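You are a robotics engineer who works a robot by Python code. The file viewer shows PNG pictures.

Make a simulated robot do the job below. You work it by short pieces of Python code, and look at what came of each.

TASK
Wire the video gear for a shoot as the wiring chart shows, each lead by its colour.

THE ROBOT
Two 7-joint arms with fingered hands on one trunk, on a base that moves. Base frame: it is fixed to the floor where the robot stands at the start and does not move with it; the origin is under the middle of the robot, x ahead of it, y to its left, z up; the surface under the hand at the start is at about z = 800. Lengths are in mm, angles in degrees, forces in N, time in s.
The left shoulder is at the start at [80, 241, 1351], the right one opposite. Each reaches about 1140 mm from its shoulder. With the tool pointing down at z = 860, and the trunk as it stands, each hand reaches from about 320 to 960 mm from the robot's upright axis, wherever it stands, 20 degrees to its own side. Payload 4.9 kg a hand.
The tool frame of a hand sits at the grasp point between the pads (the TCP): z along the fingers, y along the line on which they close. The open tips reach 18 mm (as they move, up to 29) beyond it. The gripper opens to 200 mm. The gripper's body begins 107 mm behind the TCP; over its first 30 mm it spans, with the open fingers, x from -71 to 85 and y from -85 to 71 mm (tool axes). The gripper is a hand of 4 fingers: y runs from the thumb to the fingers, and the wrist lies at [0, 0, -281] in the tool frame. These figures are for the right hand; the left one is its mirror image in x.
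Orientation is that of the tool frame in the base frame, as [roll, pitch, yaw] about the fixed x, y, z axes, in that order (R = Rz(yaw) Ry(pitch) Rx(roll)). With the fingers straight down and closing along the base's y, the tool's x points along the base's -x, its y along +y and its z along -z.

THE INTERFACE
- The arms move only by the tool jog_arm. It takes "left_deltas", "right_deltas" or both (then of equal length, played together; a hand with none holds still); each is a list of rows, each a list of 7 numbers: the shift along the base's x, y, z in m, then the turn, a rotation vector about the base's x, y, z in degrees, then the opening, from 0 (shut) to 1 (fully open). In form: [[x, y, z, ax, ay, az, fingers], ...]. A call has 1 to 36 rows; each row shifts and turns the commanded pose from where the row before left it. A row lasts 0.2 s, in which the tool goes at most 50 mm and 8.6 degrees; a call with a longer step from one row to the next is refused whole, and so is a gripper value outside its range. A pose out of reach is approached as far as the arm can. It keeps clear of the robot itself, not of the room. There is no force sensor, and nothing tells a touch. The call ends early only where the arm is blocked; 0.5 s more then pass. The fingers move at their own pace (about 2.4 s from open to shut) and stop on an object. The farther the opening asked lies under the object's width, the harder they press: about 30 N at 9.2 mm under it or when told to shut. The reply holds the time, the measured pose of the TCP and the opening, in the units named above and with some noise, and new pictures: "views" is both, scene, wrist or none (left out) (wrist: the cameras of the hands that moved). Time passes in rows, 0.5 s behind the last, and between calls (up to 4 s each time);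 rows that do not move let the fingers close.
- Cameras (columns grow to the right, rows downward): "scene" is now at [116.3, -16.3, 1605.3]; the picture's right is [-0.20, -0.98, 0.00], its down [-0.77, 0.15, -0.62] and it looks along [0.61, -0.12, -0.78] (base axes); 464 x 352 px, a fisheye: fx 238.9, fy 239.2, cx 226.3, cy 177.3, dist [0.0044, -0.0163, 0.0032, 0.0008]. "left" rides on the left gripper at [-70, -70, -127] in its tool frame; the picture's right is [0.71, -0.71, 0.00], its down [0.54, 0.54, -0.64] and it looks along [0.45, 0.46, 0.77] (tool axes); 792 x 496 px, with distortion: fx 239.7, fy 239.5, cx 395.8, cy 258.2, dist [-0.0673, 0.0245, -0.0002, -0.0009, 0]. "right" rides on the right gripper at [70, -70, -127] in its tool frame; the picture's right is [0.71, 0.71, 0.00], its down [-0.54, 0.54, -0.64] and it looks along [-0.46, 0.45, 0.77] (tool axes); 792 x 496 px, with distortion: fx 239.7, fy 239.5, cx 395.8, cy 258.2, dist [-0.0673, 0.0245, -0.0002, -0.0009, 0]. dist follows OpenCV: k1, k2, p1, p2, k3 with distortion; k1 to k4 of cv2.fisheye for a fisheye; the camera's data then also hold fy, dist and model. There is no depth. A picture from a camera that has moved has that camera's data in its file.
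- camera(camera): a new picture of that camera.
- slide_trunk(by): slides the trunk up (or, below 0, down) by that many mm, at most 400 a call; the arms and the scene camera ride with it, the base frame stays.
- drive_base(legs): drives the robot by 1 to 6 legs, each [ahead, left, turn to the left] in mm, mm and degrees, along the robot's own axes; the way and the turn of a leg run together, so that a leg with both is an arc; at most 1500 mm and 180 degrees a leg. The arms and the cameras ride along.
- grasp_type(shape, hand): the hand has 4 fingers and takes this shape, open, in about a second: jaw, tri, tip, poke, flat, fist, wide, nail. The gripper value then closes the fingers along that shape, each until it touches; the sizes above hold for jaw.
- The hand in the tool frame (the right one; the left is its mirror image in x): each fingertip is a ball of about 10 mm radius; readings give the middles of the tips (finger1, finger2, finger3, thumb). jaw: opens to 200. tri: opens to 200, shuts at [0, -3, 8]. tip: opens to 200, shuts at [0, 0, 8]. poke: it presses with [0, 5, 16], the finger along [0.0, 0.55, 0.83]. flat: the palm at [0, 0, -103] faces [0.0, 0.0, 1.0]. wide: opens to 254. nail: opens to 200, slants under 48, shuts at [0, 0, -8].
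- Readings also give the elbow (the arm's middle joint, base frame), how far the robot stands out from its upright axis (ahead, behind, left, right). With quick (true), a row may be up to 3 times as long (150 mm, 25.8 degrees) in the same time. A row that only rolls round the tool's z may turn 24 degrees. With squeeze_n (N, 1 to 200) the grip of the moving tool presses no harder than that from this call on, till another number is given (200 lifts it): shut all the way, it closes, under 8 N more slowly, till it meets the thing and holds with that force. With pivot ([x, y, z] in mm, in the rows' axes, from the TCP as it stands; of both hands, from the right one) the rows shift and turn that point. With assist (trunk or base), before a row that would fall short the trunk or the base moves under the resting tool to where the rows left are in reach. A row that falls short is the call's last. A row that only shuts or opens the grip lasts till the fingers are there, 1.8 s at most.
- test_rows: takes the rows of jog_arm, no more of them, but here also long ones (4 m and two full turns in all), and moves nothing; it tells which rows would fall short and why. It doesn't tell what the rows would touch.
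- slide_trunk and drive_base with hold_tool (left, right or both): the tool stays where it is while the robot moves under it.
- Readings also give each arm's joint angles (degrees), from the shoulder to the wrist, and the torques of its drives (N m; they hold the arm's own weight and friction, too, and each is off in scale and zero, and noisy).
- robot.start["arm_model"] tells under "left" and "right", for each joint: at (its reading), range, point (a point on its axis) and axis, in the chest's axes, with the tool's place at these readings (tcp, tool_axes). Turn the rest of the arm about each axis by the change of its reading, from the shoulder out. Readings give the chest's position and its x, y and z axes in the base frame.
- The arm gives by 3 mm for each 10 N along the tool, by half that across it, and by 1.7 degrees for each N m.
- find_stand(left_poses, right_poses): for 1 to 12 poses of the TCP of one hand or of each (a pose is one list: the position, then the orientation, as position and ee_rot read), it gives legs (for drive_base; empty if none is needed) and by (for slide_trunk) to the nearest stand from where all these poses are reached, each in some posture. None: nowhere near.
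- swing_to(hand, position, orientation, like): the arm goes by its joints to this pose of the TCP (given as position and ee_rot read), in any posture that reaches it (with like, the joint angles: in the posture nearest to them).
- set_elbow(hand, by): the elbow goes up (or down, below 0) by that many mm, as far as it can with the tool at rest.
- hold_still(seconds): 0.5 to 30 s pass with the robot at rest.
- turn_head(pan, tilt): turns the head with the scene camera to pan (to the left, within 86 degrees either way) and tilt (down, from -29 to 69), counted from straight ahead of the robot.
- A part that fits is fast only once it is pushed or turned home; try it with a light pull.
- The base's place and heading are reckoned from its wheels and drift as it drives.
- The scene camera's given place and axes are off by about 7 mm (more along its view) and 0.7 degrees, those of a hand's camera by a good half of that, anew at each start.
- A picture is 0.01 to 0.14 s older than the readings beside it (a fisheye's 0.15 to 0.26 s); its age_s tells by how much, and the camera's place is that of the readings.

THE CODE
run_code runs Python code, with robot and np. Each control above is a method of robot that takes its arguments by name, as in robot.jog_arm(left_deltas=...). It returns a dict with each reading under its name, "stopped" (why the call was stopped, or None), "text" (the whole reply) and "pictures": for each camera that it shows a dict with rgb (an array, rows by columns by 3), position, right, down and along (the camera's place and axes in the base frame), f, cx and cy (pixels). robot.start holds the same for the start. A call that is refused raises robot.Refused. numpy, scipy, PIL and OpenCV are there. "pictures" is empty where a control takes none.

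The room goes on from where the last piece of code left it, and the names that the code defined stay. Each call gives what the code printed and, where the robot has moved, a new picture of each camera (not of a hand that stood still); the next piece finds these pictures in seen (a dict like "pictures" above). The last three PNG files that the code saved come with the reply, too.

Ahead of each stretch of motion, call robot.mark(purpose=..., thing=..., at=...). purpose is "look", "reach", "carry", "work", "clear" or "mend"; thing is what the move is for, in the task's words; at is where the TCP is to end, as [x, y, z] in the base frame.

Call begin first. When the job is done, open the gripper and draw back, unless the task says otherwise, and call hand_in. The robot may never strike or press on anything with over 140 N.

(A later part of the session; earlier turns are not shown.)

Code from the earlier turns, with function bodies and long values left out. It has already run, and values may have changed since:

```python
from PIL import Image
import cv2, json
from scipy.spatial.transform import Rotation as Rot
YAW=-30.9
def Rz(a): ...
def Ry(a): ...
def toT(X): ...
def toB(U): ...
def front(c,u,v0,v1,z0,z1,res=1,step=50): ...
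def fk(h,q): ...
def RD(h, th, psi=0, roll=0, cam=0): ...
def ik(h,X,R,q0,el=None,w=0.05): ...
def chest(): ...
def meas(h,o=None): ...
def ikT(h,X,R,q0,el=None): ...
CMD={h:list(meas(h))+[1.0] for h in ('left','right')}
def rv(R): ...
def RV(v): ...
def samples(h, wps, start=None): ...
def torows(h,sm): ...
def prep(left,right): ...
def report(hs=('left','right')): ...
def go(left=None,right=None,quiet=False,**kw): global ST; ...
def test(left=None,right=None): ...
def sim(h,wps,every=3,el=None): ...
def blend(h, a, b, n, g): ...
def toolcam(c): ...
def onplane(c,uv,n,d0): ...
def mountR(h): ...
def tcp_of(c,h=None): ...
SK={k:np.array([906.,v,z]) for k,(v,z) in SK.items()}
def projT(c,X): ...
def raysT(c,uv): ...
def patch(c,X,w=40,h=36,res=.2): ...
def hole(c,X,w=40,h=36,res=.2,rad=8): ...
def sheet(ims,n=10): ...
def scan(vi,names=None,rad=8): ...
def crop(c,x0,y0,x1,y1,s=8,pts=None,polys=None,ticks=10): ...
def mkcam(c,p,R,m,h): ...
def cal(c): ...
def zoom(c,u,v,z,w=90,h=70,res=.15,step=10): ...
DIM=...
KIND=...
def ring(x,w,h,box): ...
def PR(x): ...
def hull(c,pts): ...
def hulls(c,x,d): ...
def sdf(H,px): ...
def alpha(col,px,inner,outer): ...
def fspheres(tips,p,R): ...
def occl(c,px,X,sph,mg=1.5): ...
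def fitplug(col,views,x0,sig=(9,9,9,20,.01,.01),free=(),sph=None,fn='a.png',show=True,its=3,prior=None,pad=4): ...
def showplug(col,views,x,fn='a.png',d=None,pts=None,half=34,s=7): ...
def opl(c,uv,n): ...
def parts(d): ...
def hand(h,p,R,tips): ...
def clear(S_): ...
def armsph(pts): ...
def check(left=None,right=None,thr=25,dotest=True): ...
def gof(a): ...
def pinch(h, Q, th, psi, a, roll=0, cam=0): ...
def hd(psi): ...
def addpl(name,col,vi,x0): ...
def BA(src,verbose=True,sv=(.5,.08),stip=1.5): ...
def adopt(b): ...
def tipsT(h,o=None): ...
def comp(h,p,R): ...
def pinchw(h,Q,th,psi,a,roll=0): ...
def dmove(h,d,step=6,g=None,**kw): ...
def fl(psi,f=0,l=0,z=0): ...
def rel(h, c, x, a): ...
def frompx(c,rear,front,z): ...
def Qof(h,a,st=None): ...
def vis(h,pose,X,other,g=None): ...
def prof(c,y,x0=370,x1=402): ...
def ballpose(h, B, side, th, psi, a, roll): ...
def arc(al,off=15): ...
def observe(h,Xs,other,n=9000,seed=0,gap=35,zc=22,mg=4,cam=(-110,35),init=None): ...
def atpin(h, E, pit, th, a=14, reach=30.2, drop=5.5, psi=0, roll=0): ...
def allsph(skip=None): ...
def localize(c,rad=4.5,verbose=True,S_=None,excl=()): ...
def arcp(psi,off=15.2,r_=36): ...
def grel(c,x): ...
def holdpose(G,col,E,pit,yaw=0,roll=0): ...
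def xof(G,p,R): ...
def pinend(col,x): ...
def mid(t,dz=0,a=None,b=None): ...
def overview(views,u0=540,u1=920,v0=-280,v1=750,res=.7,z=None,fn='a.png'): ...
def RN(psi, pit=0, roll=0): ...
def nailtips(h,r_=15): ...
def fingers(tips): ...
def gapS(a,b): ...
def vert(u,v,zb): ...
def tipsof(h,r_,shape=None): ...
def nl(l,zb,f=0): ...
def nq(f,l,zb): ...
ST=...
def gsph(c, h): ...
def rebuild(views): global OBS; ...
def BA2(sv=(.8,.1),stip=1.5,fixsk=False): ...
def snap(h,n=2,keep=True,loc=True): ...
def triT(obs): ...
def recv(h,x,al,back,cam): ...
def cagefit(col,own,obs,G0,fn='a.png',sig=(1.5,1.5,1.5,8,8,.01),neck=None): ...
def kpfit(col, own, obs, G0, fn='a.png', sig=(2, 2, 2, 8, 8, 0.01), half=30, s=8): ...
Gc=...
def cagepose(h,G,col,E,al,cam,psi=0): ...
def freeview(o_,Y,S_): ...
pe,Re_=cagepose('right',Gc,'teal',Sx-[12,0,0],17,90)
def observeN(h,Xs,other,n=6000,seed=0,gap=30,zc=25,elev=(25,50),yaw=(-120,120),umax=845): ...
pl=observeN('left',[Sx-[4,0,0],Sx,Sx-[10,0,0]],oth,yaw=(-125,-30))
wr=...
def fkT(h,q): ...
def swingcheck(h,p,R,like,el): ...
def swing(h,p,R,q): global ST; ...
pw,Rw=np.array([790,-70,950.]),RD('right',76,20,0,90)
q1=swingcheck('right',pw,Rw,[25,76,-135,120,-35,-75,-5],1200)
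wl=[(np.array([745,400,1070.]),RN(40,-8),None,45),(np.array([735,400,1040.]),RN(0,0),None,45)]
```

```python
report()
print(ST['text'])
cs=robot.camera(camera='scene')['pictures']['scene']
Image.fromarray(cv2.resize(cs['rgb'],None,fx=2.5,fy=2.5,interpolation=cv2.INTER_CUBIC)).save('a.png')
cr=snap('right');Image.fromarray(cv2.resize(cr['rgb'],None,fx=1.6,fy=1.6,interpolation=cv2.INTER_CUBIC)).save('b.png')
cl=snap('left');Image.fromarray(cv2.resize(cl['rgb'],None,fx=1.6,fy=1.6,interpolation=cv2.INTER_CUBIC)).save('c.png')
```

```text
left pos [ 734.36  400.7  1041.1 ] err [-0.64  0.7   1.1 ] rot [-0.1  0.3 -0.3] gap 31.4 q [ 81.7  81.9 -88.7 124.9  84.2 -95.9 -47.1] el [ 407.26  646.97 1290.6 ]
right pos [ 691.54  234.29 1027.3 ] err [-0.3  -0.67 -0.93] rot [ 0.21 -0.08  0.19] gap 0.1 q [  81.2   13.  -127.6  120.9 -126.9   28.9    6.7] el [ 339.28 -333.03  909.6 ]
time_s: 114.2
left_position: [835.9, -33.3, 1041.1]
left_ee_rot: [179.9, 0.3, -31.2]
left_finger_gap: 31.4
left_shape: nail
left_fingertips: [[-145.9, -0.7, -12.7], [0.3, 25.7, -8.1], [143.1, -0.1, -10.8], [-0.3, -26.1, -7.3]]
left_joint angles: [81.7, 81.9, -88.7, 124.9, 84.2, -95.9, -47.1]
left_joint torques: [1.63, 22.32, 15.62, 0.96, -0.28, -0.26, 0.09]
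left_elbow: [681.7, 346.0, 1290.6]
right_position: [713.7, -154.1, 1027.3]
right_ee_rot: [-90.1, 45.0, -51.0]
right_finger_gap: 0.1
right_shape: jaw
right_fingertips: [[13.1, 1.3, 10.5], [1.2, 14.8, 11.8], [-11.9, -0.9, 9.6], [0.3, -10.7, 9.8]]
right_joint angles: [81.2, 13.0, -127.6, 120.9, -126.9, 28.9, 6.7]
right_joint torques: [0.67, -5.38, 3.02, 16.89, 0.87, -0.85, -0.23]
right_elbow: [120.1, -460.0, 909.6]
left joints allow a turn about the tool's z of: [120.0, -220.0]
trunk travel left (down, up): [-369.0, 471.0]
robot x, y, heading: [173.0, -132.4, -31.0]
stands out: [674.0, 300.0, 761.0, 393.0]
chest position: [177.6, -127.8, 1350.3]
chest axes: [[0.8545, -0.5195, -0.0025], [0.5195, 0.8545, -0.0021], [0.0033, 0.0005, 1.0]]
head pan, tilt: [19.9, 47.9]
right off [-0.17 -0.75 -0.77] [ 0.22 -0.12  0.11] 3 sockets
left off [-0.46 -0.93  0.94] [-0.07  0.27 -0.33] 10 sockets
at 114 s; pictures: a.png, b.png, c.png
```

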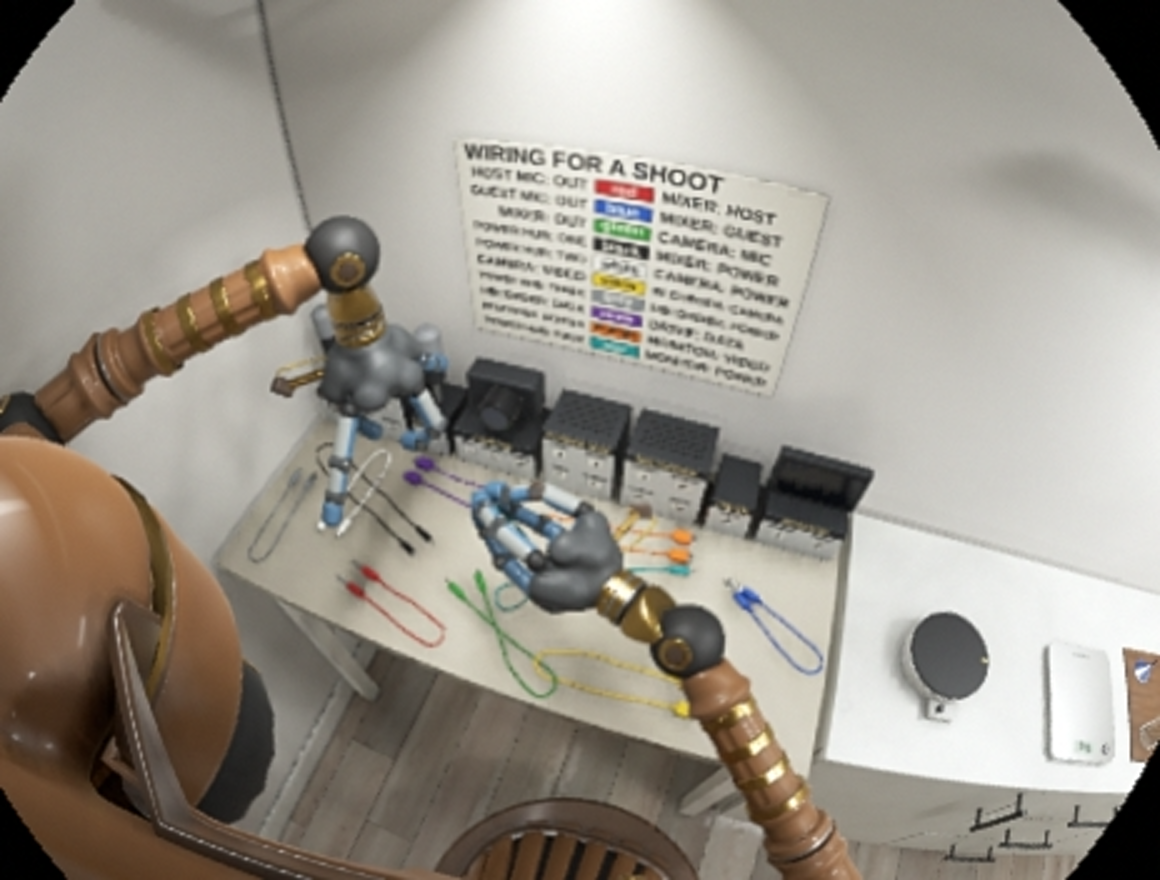

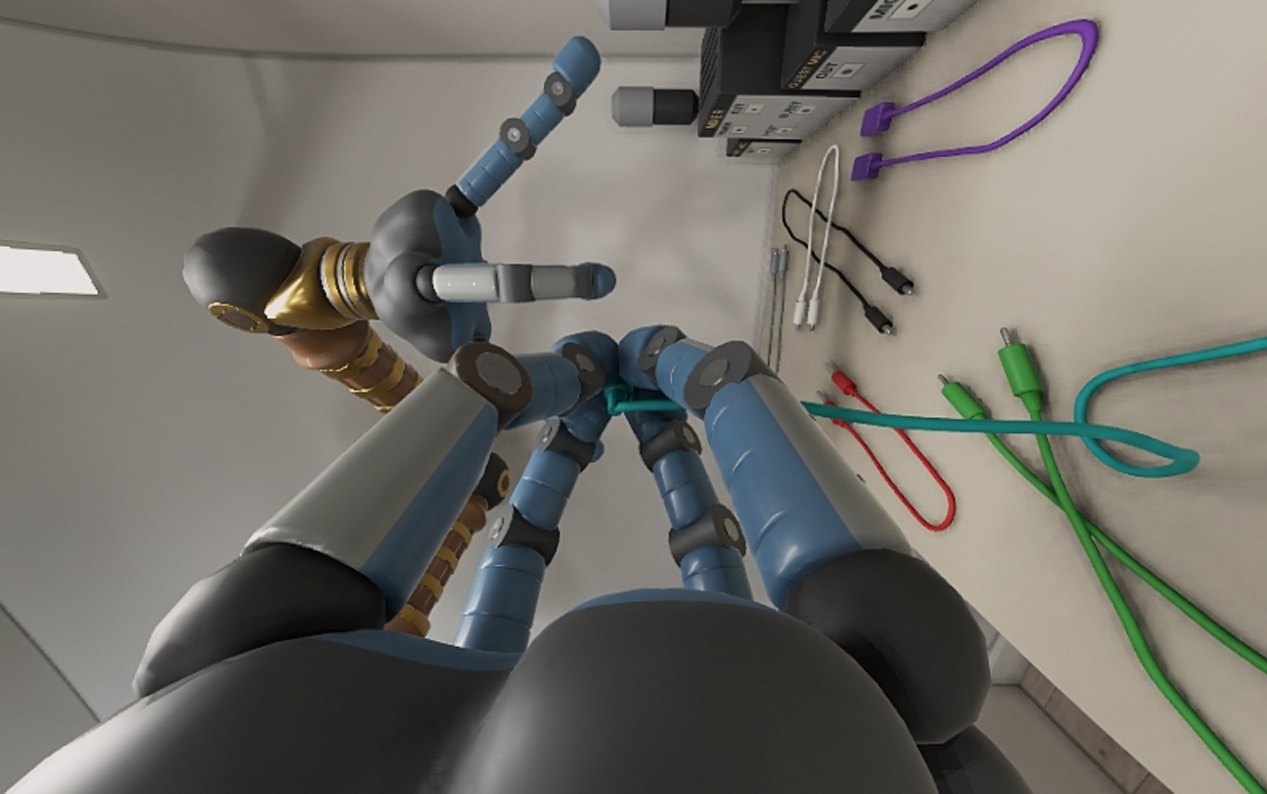

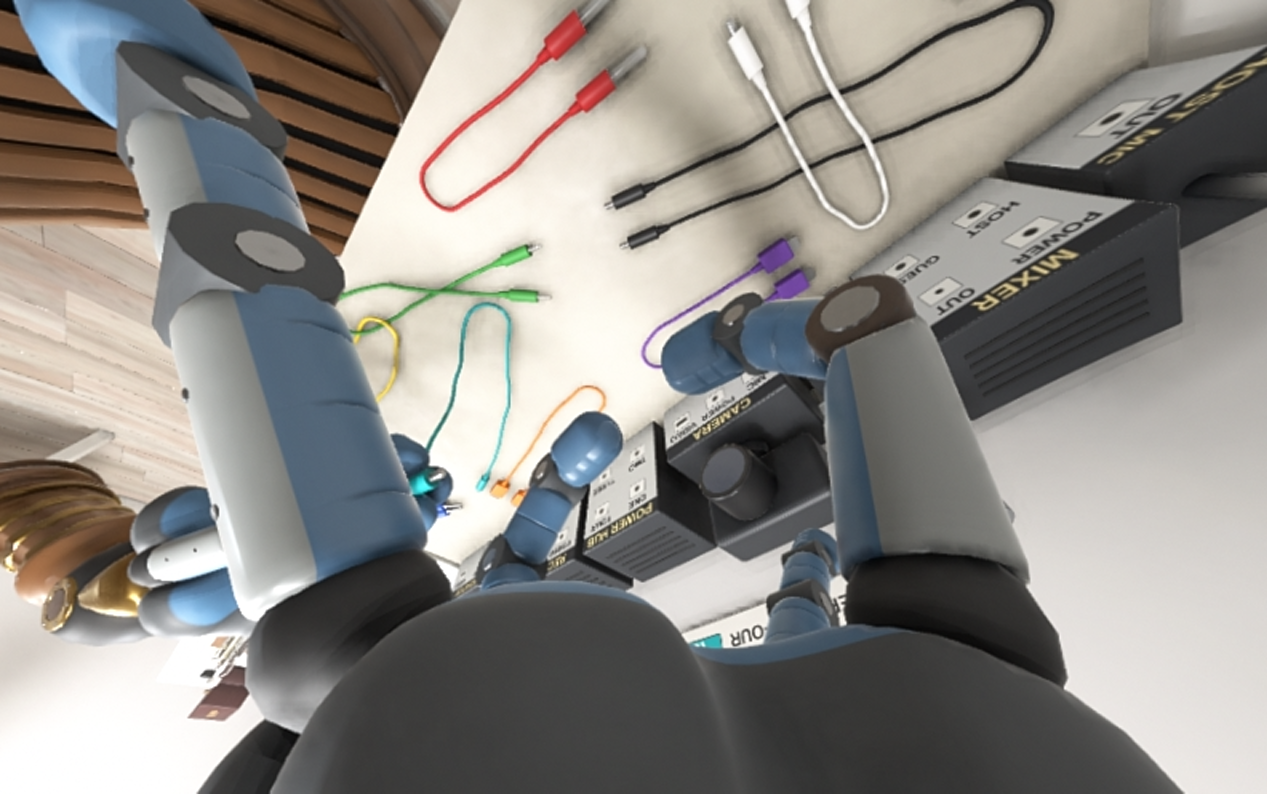

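```python
pe,Re_=cagepose('right',Gc,'teal',SK['moPOWER']-[25,0,0],17,90)
print(pe)
q0=np.array(ST['right_joint angles'])
def jrows(h,qs,n):
    out=[]
    for a,b,k in zip(qs[:-1],qs[1:],n):
        for t in np.linspace(0,1,k+1)[1:]:
            p,R,pts=fkT(h,a+(b-a)*t);out.append((p,R,None,50,8.5))
    return out
for el in (950,1000,1050,1100,1150):
    q1,e,pts=ikT('right',pe,Re_,[25,78,-147,117,-17,-97,0],el);print(el,q1.round(),round(e,1),pts[3].round(),pts[5].round())
q1,e,pts=ikT('right',pe,Re_,[25,78,-147,117,-17,-97,0],1000)
w=jrows('right',[q0,q1],[20])
for x in w[::2]: print(x[0].round(),x[1][:,2].round(2))
o=test(right=w);print(o['text']);print(o.keys())
```

```text
[ 843.   -144.85  853.48]
950 [  92.   31. -139.  118.  -47.  -55.  -61.] 0.0 [ 309. -464.  952.] [ 575. -145.  936.]
1000 [  72.   42. -134.  118.  -44.  -68.  -48.] 0.0 [ 403. -517. 1001.] [ 575. -145.  936.]
1050 [  60.   51. -135.  118.  -40.  -77.  -37.] 0.0 [ 482. -533. 1051.] [ 575. -145.  936.]
1100 [  49.   60. -137.  118.  -35.  -85.  -27.] 0.0 [ 552. -525. 1100.] [ 575. -145.  936.]
1150 [  40.   67. -141.  118.  -29.  -92.  -16.] 0.0 [ 614. -498. 1150.] [ 575. -145.  936.]
[ 689.  230. 1041.] [0.36 0.93 0.06]
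[ 699.  213. 1058.] [0.41 0.9  0.16]
[ 716.  188. 1067.] [0.48 0.85 0.24]
[ 739.  158. 1066.] [0.57 0.78 0.27]
[ 765.  123. 1055.] [0.67 0.69 0.27]
[ 792.   84. 1033.] [0.77 0.59 0.23]
[ 816.   40. 1002.] [0.86 0.48 0.15]
[835.  -8. 963.] [0.93 0.36 0.04]
[846. -60. 919.] [ 0.97  0.23 -0.09]
[ 847. -116.  875.] [ 0.97  0.08 -0.23]
20 rows: every row is in reach
right fingertips at the last pose, as now bent (base frame): [[650.0, -569.0, 841.0], [660.0, -553.0, 839.0], [663.0, -557.0, 859.0], [655.0, -570.0, 857.0]]
every row is in reach
right fingertips at the last pose, as now bent (base frame): [[650.0, -569.0, 841.0], [660.0, -553.0, 839.0], [663.0, -557.0, 859.0], [655.0, -570.0, 857.0]]
dict_keys(['stopped', 'text', 'every row is in reach', 'right fingertips at the last pose, as now bent (base frame)', 'pictures'])
at 114 s; pictures: scene
```

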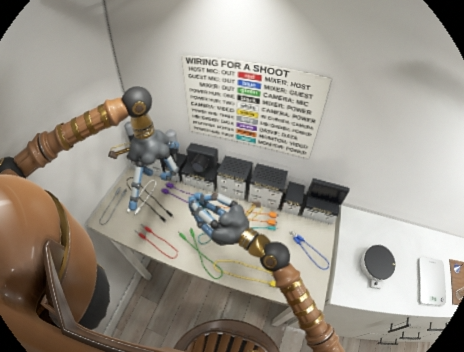

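```python
Sx=SK['moPOWER'];print(Sx,pl)
pe,Re_=cagepose('right',Gc,'teal',Sx-[14,0,0],17,90)
pm,Rm=cagepose('right',Gc,'teal',Sx+[-40,35,35],14,90,6)
qm,e,pts=ikT('right',pm,Rm,[72,42,-134,118,-44,-68,-48],1000)
wr_=jrows('right',[q0,qm],[15])+[(pe,Re_,None,18,4)]
pL,RL=Sx+[-145,204,62],RN(-125,-1.4,6.9)
wl_=[(None,None,None,1)]*3+[((735,300,1040),RN(-20,-5),None,25,6),((745,190,985),RN(-70,0),None,25,8),(pL,RL,None,25,8)]
print(len(samples('right',wr_)),len(samples('left',wl_)))
check(left=wl_,right=wr_)
```

```text
[ 903.48 -143.3   838.9 ] (array([754.13,  60.37, 901.  ]), array([[-0.57, -0.81,  0.11],
       [-0.82,  0.57, -0.05],
       [-0.02, -0.12, -0.99]]))
18 21
{'hands': (30.4, 20.0), ('right', 'table'): (7.1, 18.0, 12.0)}
left qmin [  39.   82. -111.  122.   67.  -99. -127.    0.] qmax [ 81.  84. -89. 127.  87. -73. -47.   0.] end [  39.   84. -111.  122.   67.  -73. -127.    0.]
right qmin [  81.   15. -147.  117. -121.  -47.  -71.    0.] qmax [ 107.   28. -129.  122.  -46.   23.    3.    0.] end [ 107.   24. -145.  117.  -46.  -47.  -71.    0.]
21 rows: every row is in reach
left
at 114 s; pictures: scene
```

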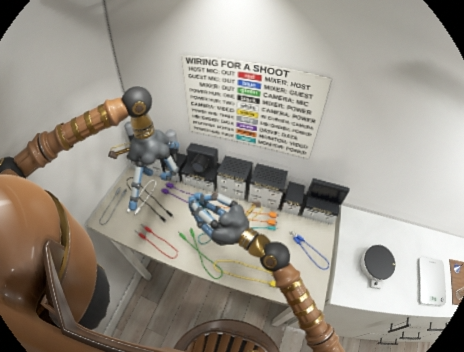

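```python
robot.mark(purpose='carry',thing='teal lead to MONITOR POWER',at=toB(pe).tolist())
go(left=wl_,right=wr_)
print(ST['right_fingertips'])
cl=snap('left');cr=snap('right')
Image.fromarray(cv2.resize(cl['rgb'],None,fx=1.6,fy=1.6,interpolation=cv2.INTER_CUBIC)).save('b.png')
Image.fromarray(cv2.resize(cr['rgb'],None,fx=1.6,fy=1.6,interpolation=cv2.INTER_CUBIC)).save('c.png')
x=xof(Gc,*cr['tcp']);print(x,pinend('teal',x))
showplug('teal',[cl,cr],x,pts=[Sx],half=40,s=8);
```

```text
left pos [758.73  60.3  904.7 ] err [ 0.24 -0.4   3.8 ] rot [ 0.12  0.16 -0.3 ] gap 31.4 q [  41.8   78.7 -106.8  123.5   64.9  -79.4 -129.5] el [ 645.72  475.38 1251.8 ]
right pos [ 855.94 -145.37  854.8 ] err [ 1.94 -0.53  1.32] rot [-0.3  -0.13  0.11] gap 0.1 q [  85.8   32.6 -135.8  117.2  -46.5  -58.   -59.2] el [ 334.56 -477.22  959.9 ]
[[13.1, 1.3, 10.5], [1.2, 14.8, 11.8], [-11.9, -0.9, 9.6], [0.3, -10.7, 9.8]]
left off [ 0.73 -0.91  3.45] [ 0.22  0.16 -0.43] 2 sockets
right off [ 1.85 -1.4  -0.52] [-0.28 -0.18  0.07] 5 sockets
[ 870.31 -145.47  846.78    2.    -21.51    0.31] [ 891.37 -144.73  838.48]
at 119 s; pictures: scene, right, left, b.png, c.png, a.png
```

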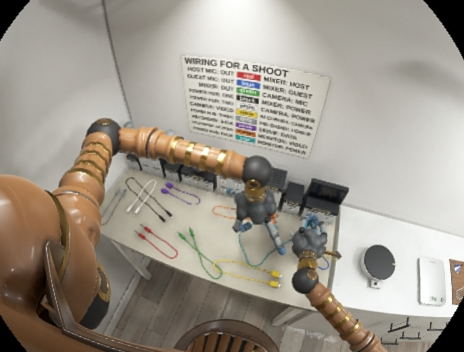

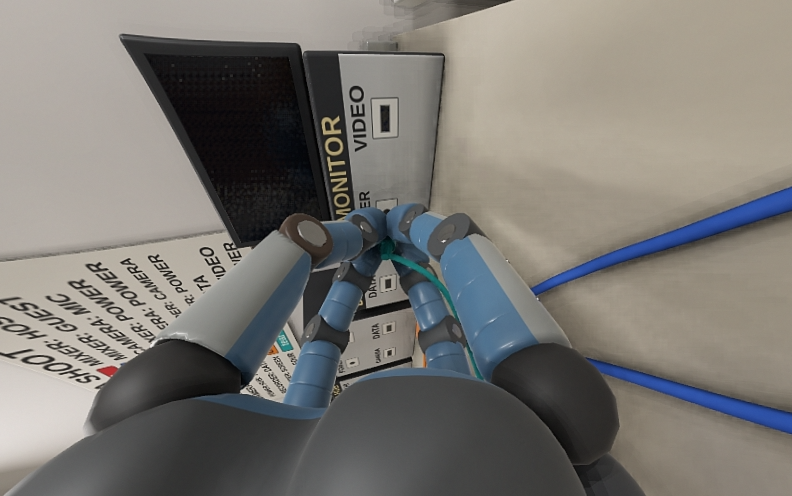

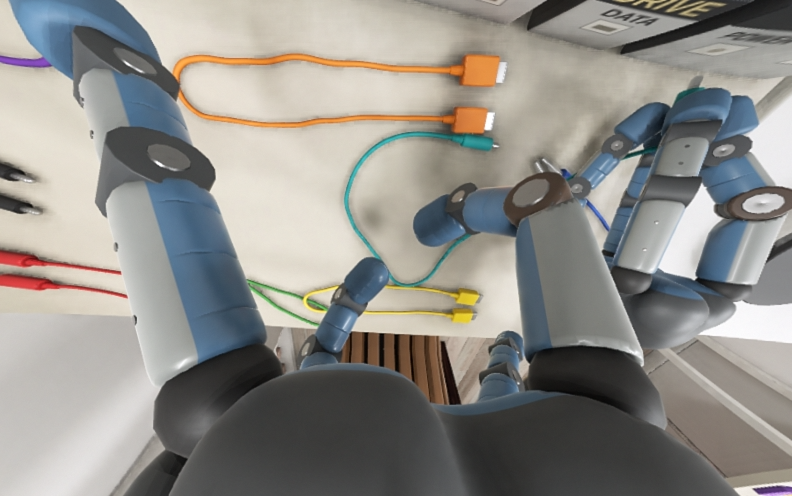

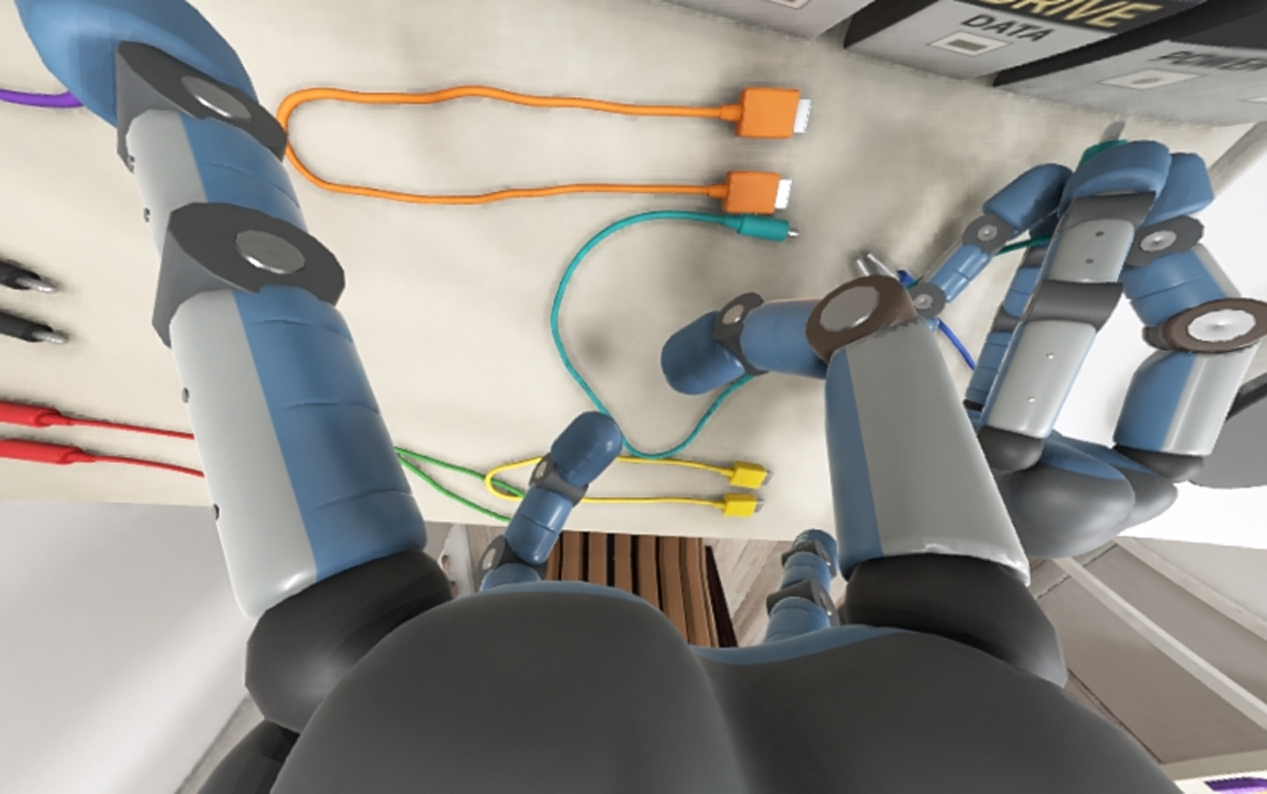

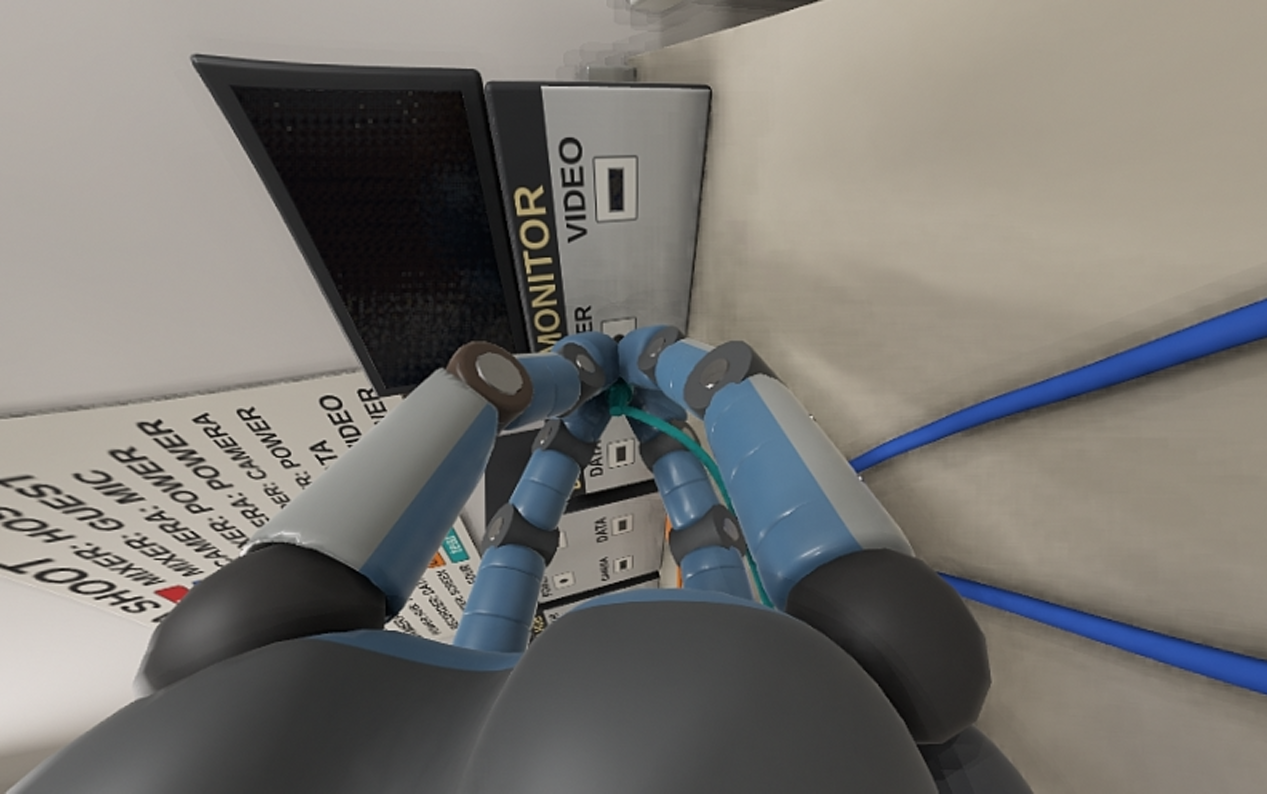

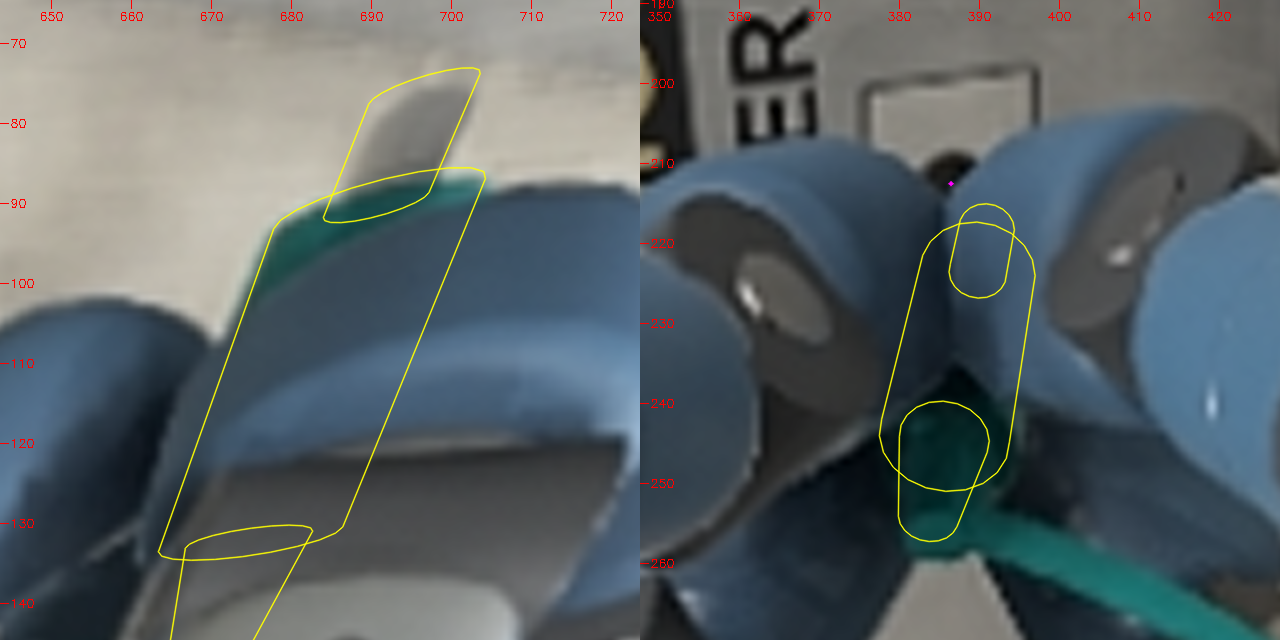

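```python
print(toT(cl['position']),toT(cr['position']))
cc=cal(cl);print(projT(cc,np.array([Sx,pinend('teal',x)])))
x1,G1=kpfit('teal',cr,[(cl,8.8,(696.7,78.0)),(cl,0,(691.0,89.5),.7),(cr,-38.7,(385.3,256.0),.6)],Gc,fn='a.png',half=24,s=12)
Image.fromarray(crop(cc,670,30,750,110,10,pts=projT(cc,np.array([Sx])))).save('b.png')
print(np.array(ST['right_joint torques']))
```

```text
[ 841.77   82.38 1040.8 ] [ 734.43 -244.55  890.2 ]
[[715.65  50.18]
 [696.4   75.67]]
res [ 0.13 -0.33 -0.39  0.71 -0.17 -0.02] plug [ 871.07 -146.98  844.25   -9.38  -24.57    0.31] 
 in hand: centre [ 3.28  2.28 17.09] axis [20.26 -0.58 97.92] pin end [ 7.87  2.15 39.27] | pin at [ 891.39 -150.33  834.83]
[ 1.06  9.62  5.91 14.85 -2.4   0.83 -0.42]
at 119 s; pictures: a.png, b.png
```

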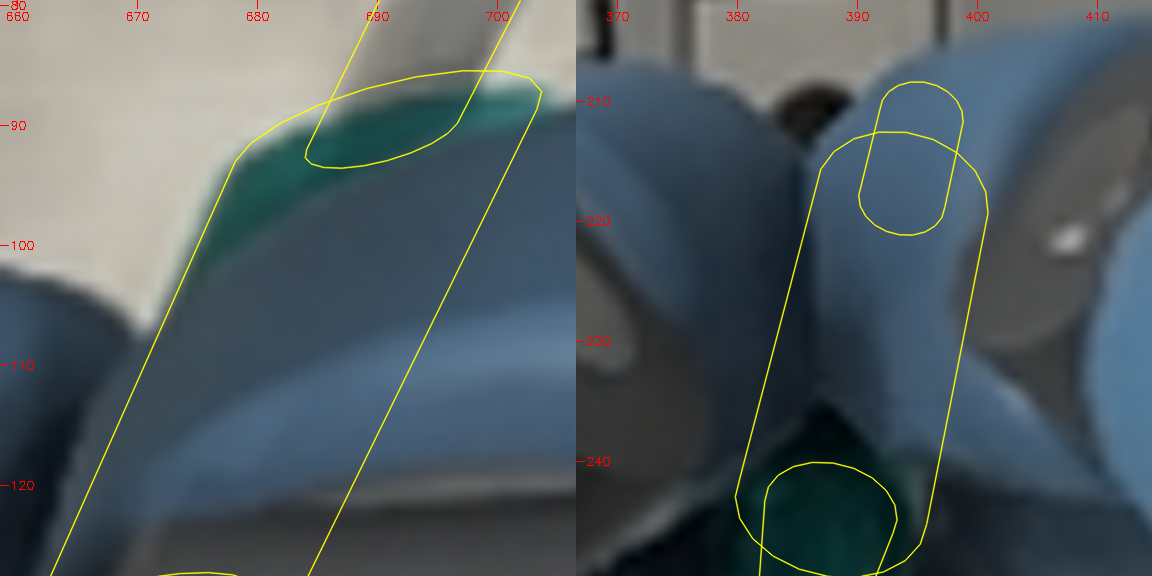

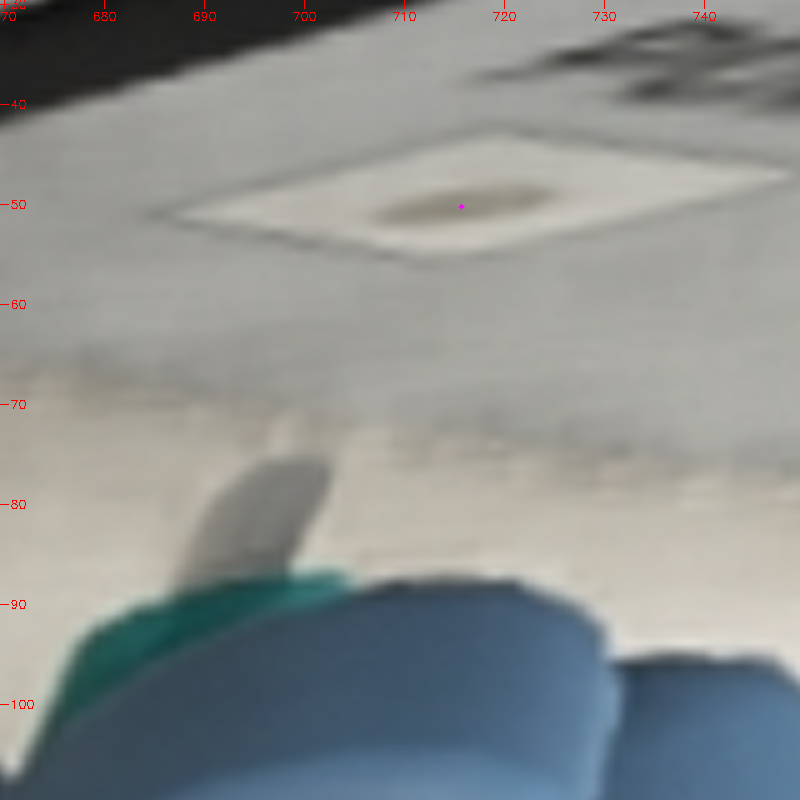

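```python
print(Gc[0],Gc[1][:,0])
x1,G1=kpfit('teal',cr,[(cl,8.8,(697.0,77.8),.5),(cl,0,(691.0,89.5),1.0),(cr,-38.7,(385.3,255.5),1.5)],Gc,fn='a.png',sig=(1,.5,.5,3,3,.01),half=30,s=10)
Image.fromarray(crop(cr,360,225,420,275,16)).save('b.png')
```

```text
[ 0.66  1.78 15.63] [0.03 0.08 1.  ]
res [-0.01 -0.48 -0.19  0.71 -0.25  0.06] plug [ 869.56 -145.72  846.76   -0.21  -21.03    0.31] 
 in hand: centre [ 1.    1.77 14.92] axis [ 5.38  4.99 99.73] pin end [ 2.22  2.9  37.51] | pin at [ 890.7  -145.79  838.64]
at 119 s; pictures: a.png, b.png
```

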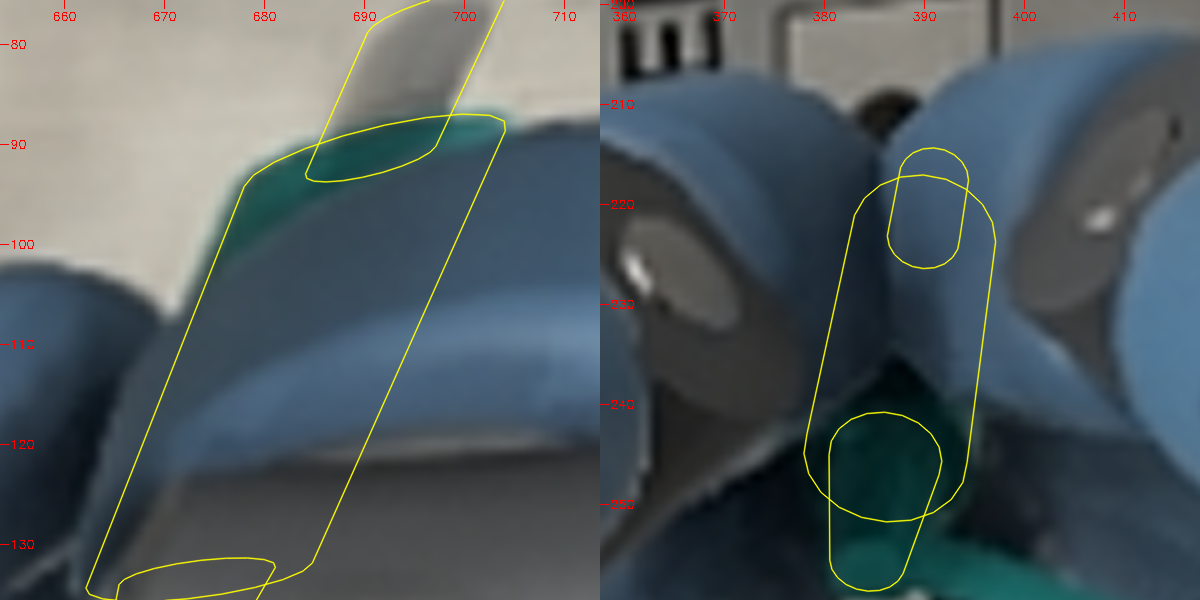

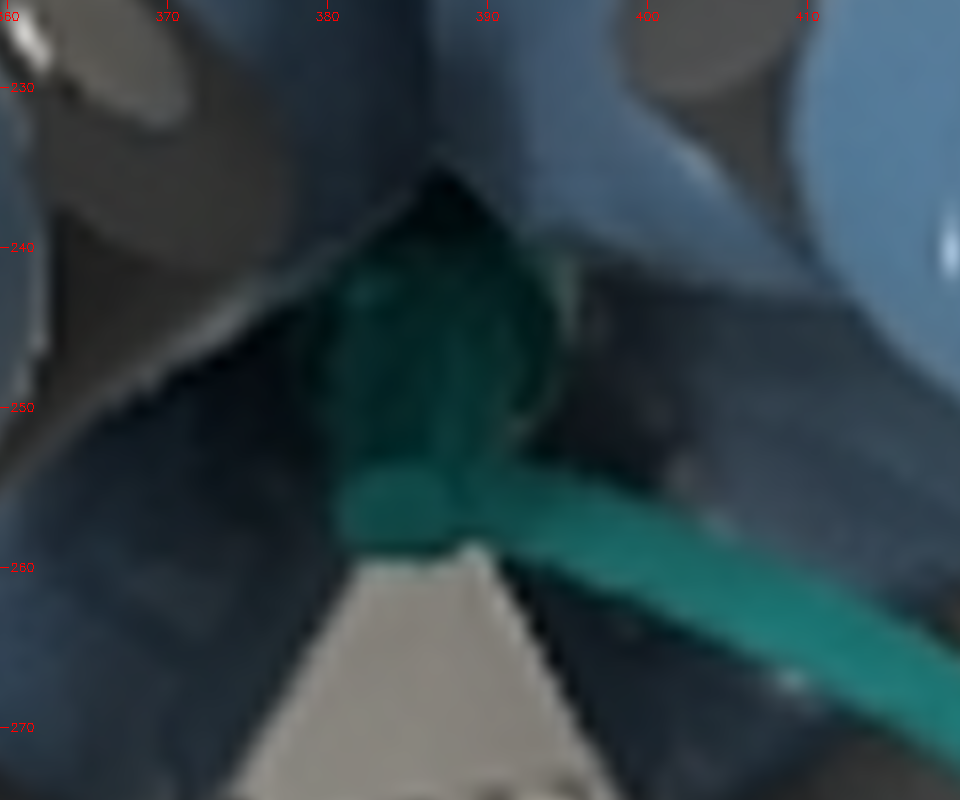

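```python
Gc=G1
def pinmove(h,c,G,col,E,dR=np.eye(3)):
    # commanded pose that brings the pin end to E, from the pose measured in view c
    p,R=c['tcp'];e=pinend(col,xof(G,p,R));pc,Rc=c['cmd']
    return np.array(E)+dR@(p-e)+(pc-p),dR@Rc
dR=Ry(-2)
pa,Ra=pinmove('right',cr,Gc,'teal',Sx+[-4,0,0],dR);pb,_=pinmove('right',cr,Gc,'teal',Sx+[2.5,0,0],dR)
print(pa,pb,Ra[:,2])
robot.mark(purpose='work',thing='teal plug into MONITOR POWER',at=toB(pb).tolist())
go(right=[(pa,Ra,None,5,2),(pb,Ra,None,2.2)])
def look(h,G,col,S,half=36,s=8):
    global cl,cr
    cl=snap('left');cr=snap('right');own=cl if h=='left' else cr;oth=cr if h=='left' else cl
    x=xof(G,*own['tcp']);print('plug',x,'pin-socket',pinend(col,x)-S);print(ST[h+'_fingertips'],ST[h+'_joint torques'])
    ims=[]
    for c in (oth,own):
        c=cal(c);m=projT(c,x[:3]+PR(x)[:,0]*8)[0].astype(int);b=(m[0]-half,m[1]-half,m[0]+half,m[1]+half,s)
        ims.append(np.vstack([crop(c,*b,polys=hulls(c,x,DIM[KIND[col]]),pts=projT(c,np.array([S]))),crop(c,*b)]))
    Image.fromarray(np.hstack(ims)).save('a.png');return x
x=look('right',Gc,'teal',Sx)
```

```text
[ 862.3  -142.36  852.52] [ 868.8  -142.36  852.52] [ 0.97 -0.   -0.26]
right pos [ 868.4  -142.81  851.4 ] err [-0.41 -0.46 -1.12] rot [-0.11 -0.09 -0.09] gap 0.1 q [  84.9   31.4 -134.3  114.6  -49.1  -56.   -57.3] el [ 339.51 -469.72  956.3 ]
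left off [ 0.55 -1.27  3.06] [ 0.06  0.16 -0.3 ] 1 sockets
right off [-0.31 -1.93 -2.01] [-0.15 -0.05 -0.02] 5 sockets
plug [ 882.4  -143.76  844.76   -0.24  -19.15    0.46] pin-socket [ 0.31 -0.55 -1.57]
[[13.1, 1.3, 10.5], [1.2, 14.8, 11.8], [-11.9, -0.9, 9.6], [0.4, -10.0, 9.1]] [-0.37, 7.93, 6.09, 14.88, -2.08, 0.89, -0.3]
at 120 s; pictures: scene, right, a.png
```

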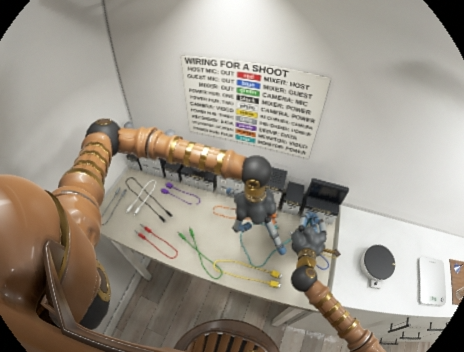

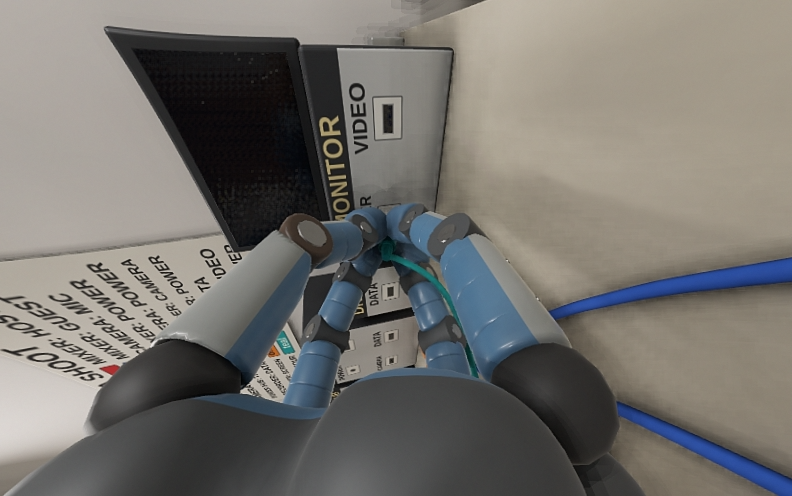

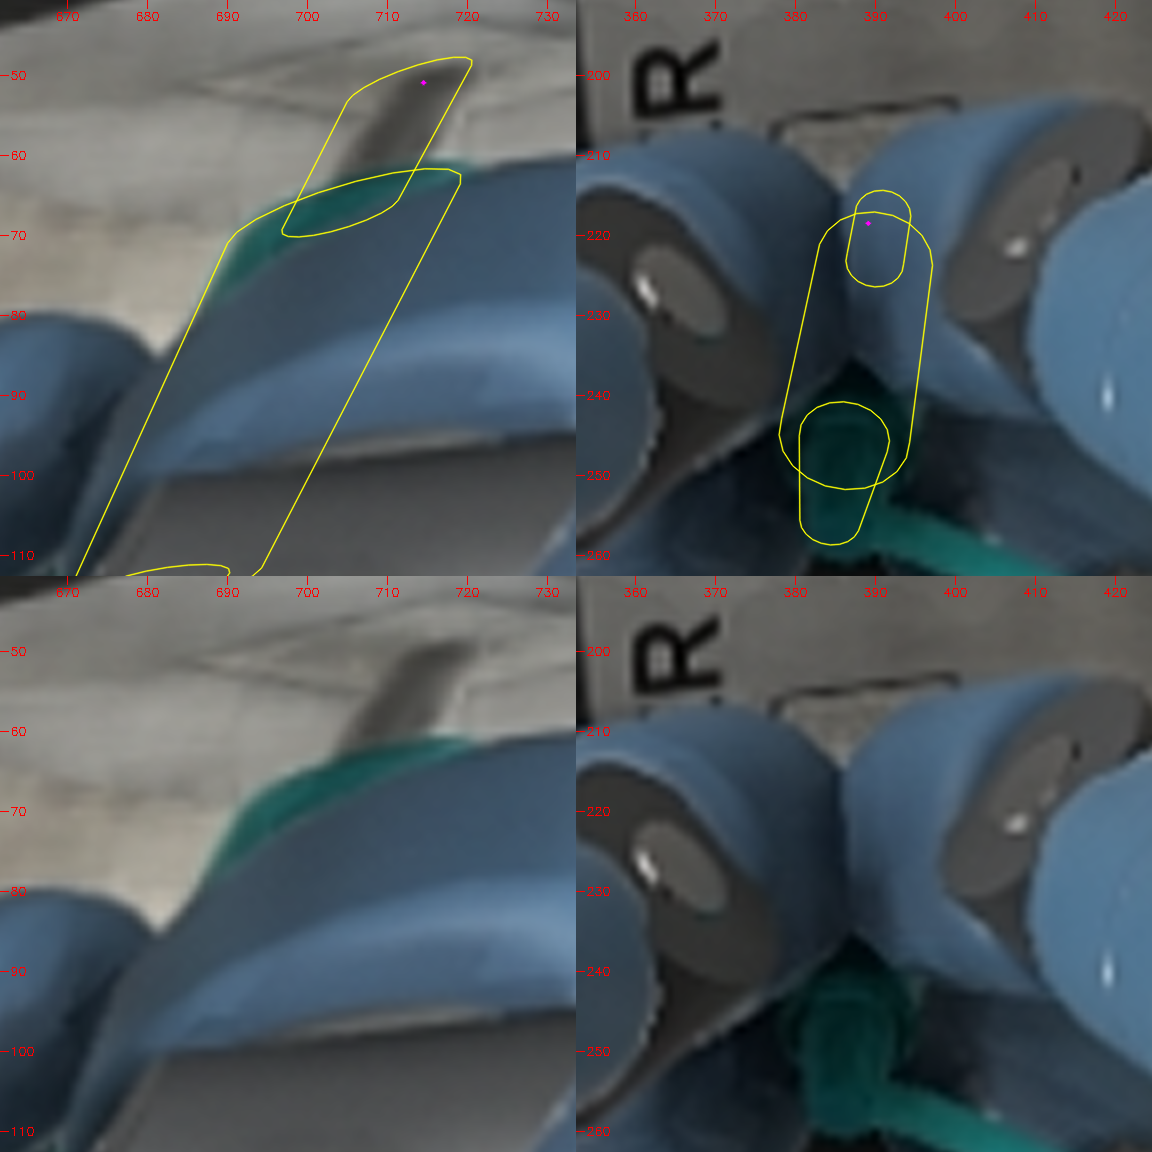

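```python
print(CMD['right'][1])
dmove('right',[4,0.3,1.0],step=2)
x=look('right',Gc,'teal',Sx)
```

```text
[[-0.18 -0.18  0.97]
 [-0.71  0.71 -0.  ]
 [-0.68 -0.68 -0.26]]
right pos [ 870.33 -142.35  853.  ] err [-2.47 -0.3  -0.52] rot [-0.21  0.32  0.15] gap 0.1 q [  84.5   31.3 -133.7  114.7  -48.3  -56.   -58. ] el [ 340.09 -466.8   950.7 ]
left off [ 0.37 -1.15  3.16] [ 0.03  0.12 -0.3 ] 1 sockets
right off [-2.19 -1.87 -1.7 ] [-0.2   0.25  0.09] 5 sockets
plug [ 884.49 -143.39  846.01   -0.15  -19.46    0.41] pin-socket [ 2.36 -0.14 -0.44]
[[13.1, 1.3, 10.5], [1.2, 14.8, 11.8], [-11.9, -0.9, 9.6], [0.4, -10.0, 9.1]] [0.39, 9.18, 9.69, 15.36, -3.3, 0.94, -0.44]
at 121 s; pictures: scene, a.png
```

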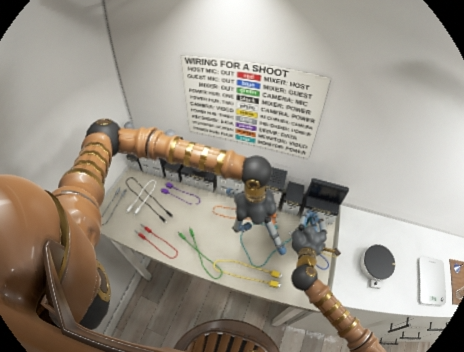

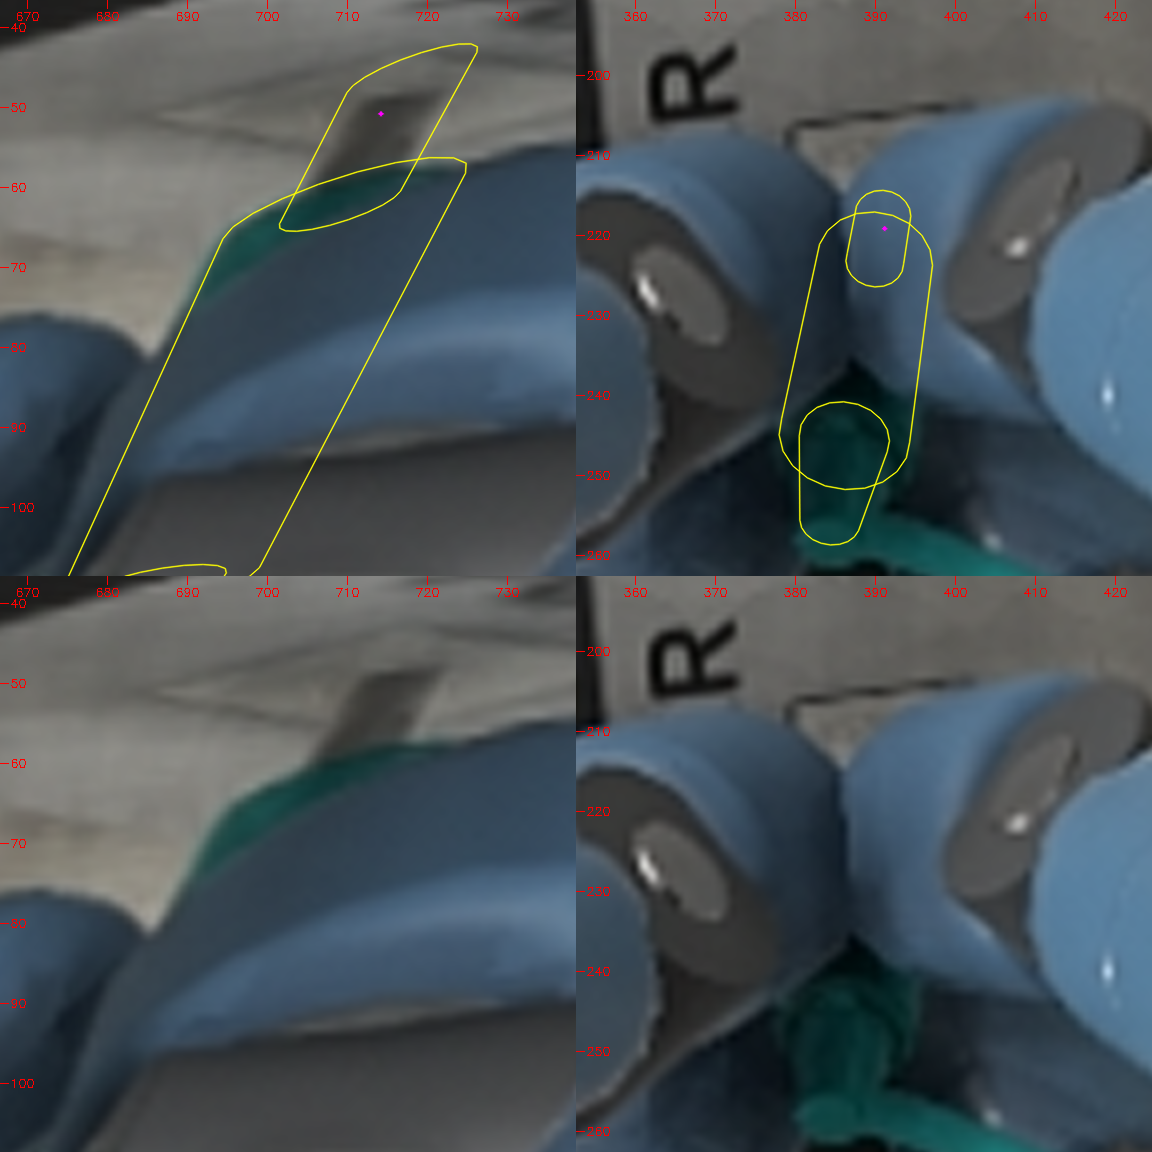

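```python
def ringmove(h,d,dal,ring=(0.6,2,10.5)):
    p,R,g=CMD[h];c=p+R@np.array(ring);R1=Ry(dal)@R;return c+np.array(d,float)-R1@np.array(ring),R1
print(clear(hand('right',*cr['tcp'],np.array(ST['right_fingertips'])))['table'])
p1,R1=ringmove('right',[-0.5,0,-6],6)
print(clear(hand('right',p1+cr['off'],R1,np.array(ST['right_fingertips'])))['table'])
go(right=[(p1,R1,None,1.6,1.6)])
x=look('right',Gc,'teal',Sx)
```

```text
(np.float64(3.9074641929140626), 30)
(np.float64(3.9982161681595016), 12)
right pos [ 870.74 -143.62  850.9 ] err [-2.08 -1.57  2.39] rot [-0.07 -0.45  0.02] gap 0.1 q [  83.5   31.  -131.   116.8  -39.4  -58.3  -64.7] el [ 345.19 -467.72  953.9 ]
left off [ 0.64 -1.08  3.02] [ 0.05  0.16 -0.29] 1 sockets
right off [-1.85 -1.62  1.72] [ 0.01 -0.5   0.04] 5 sockets
plug [ 884.26 -143.13  843.16   -0.13  -24.71    0.61] pin-socket [ 1.35  0.13 -5.21]
[[13.1, 1.3, 10.5], [2.0, 14.9, 11.7], [-11.9, -0.9, 9.6], [0.4, -10.0, 9.1]] [0.45, 8.18, 5.28, 11.01, -0.68, 0.6, -0.31]
at 122 s; pictures: scene, right, a.png
```

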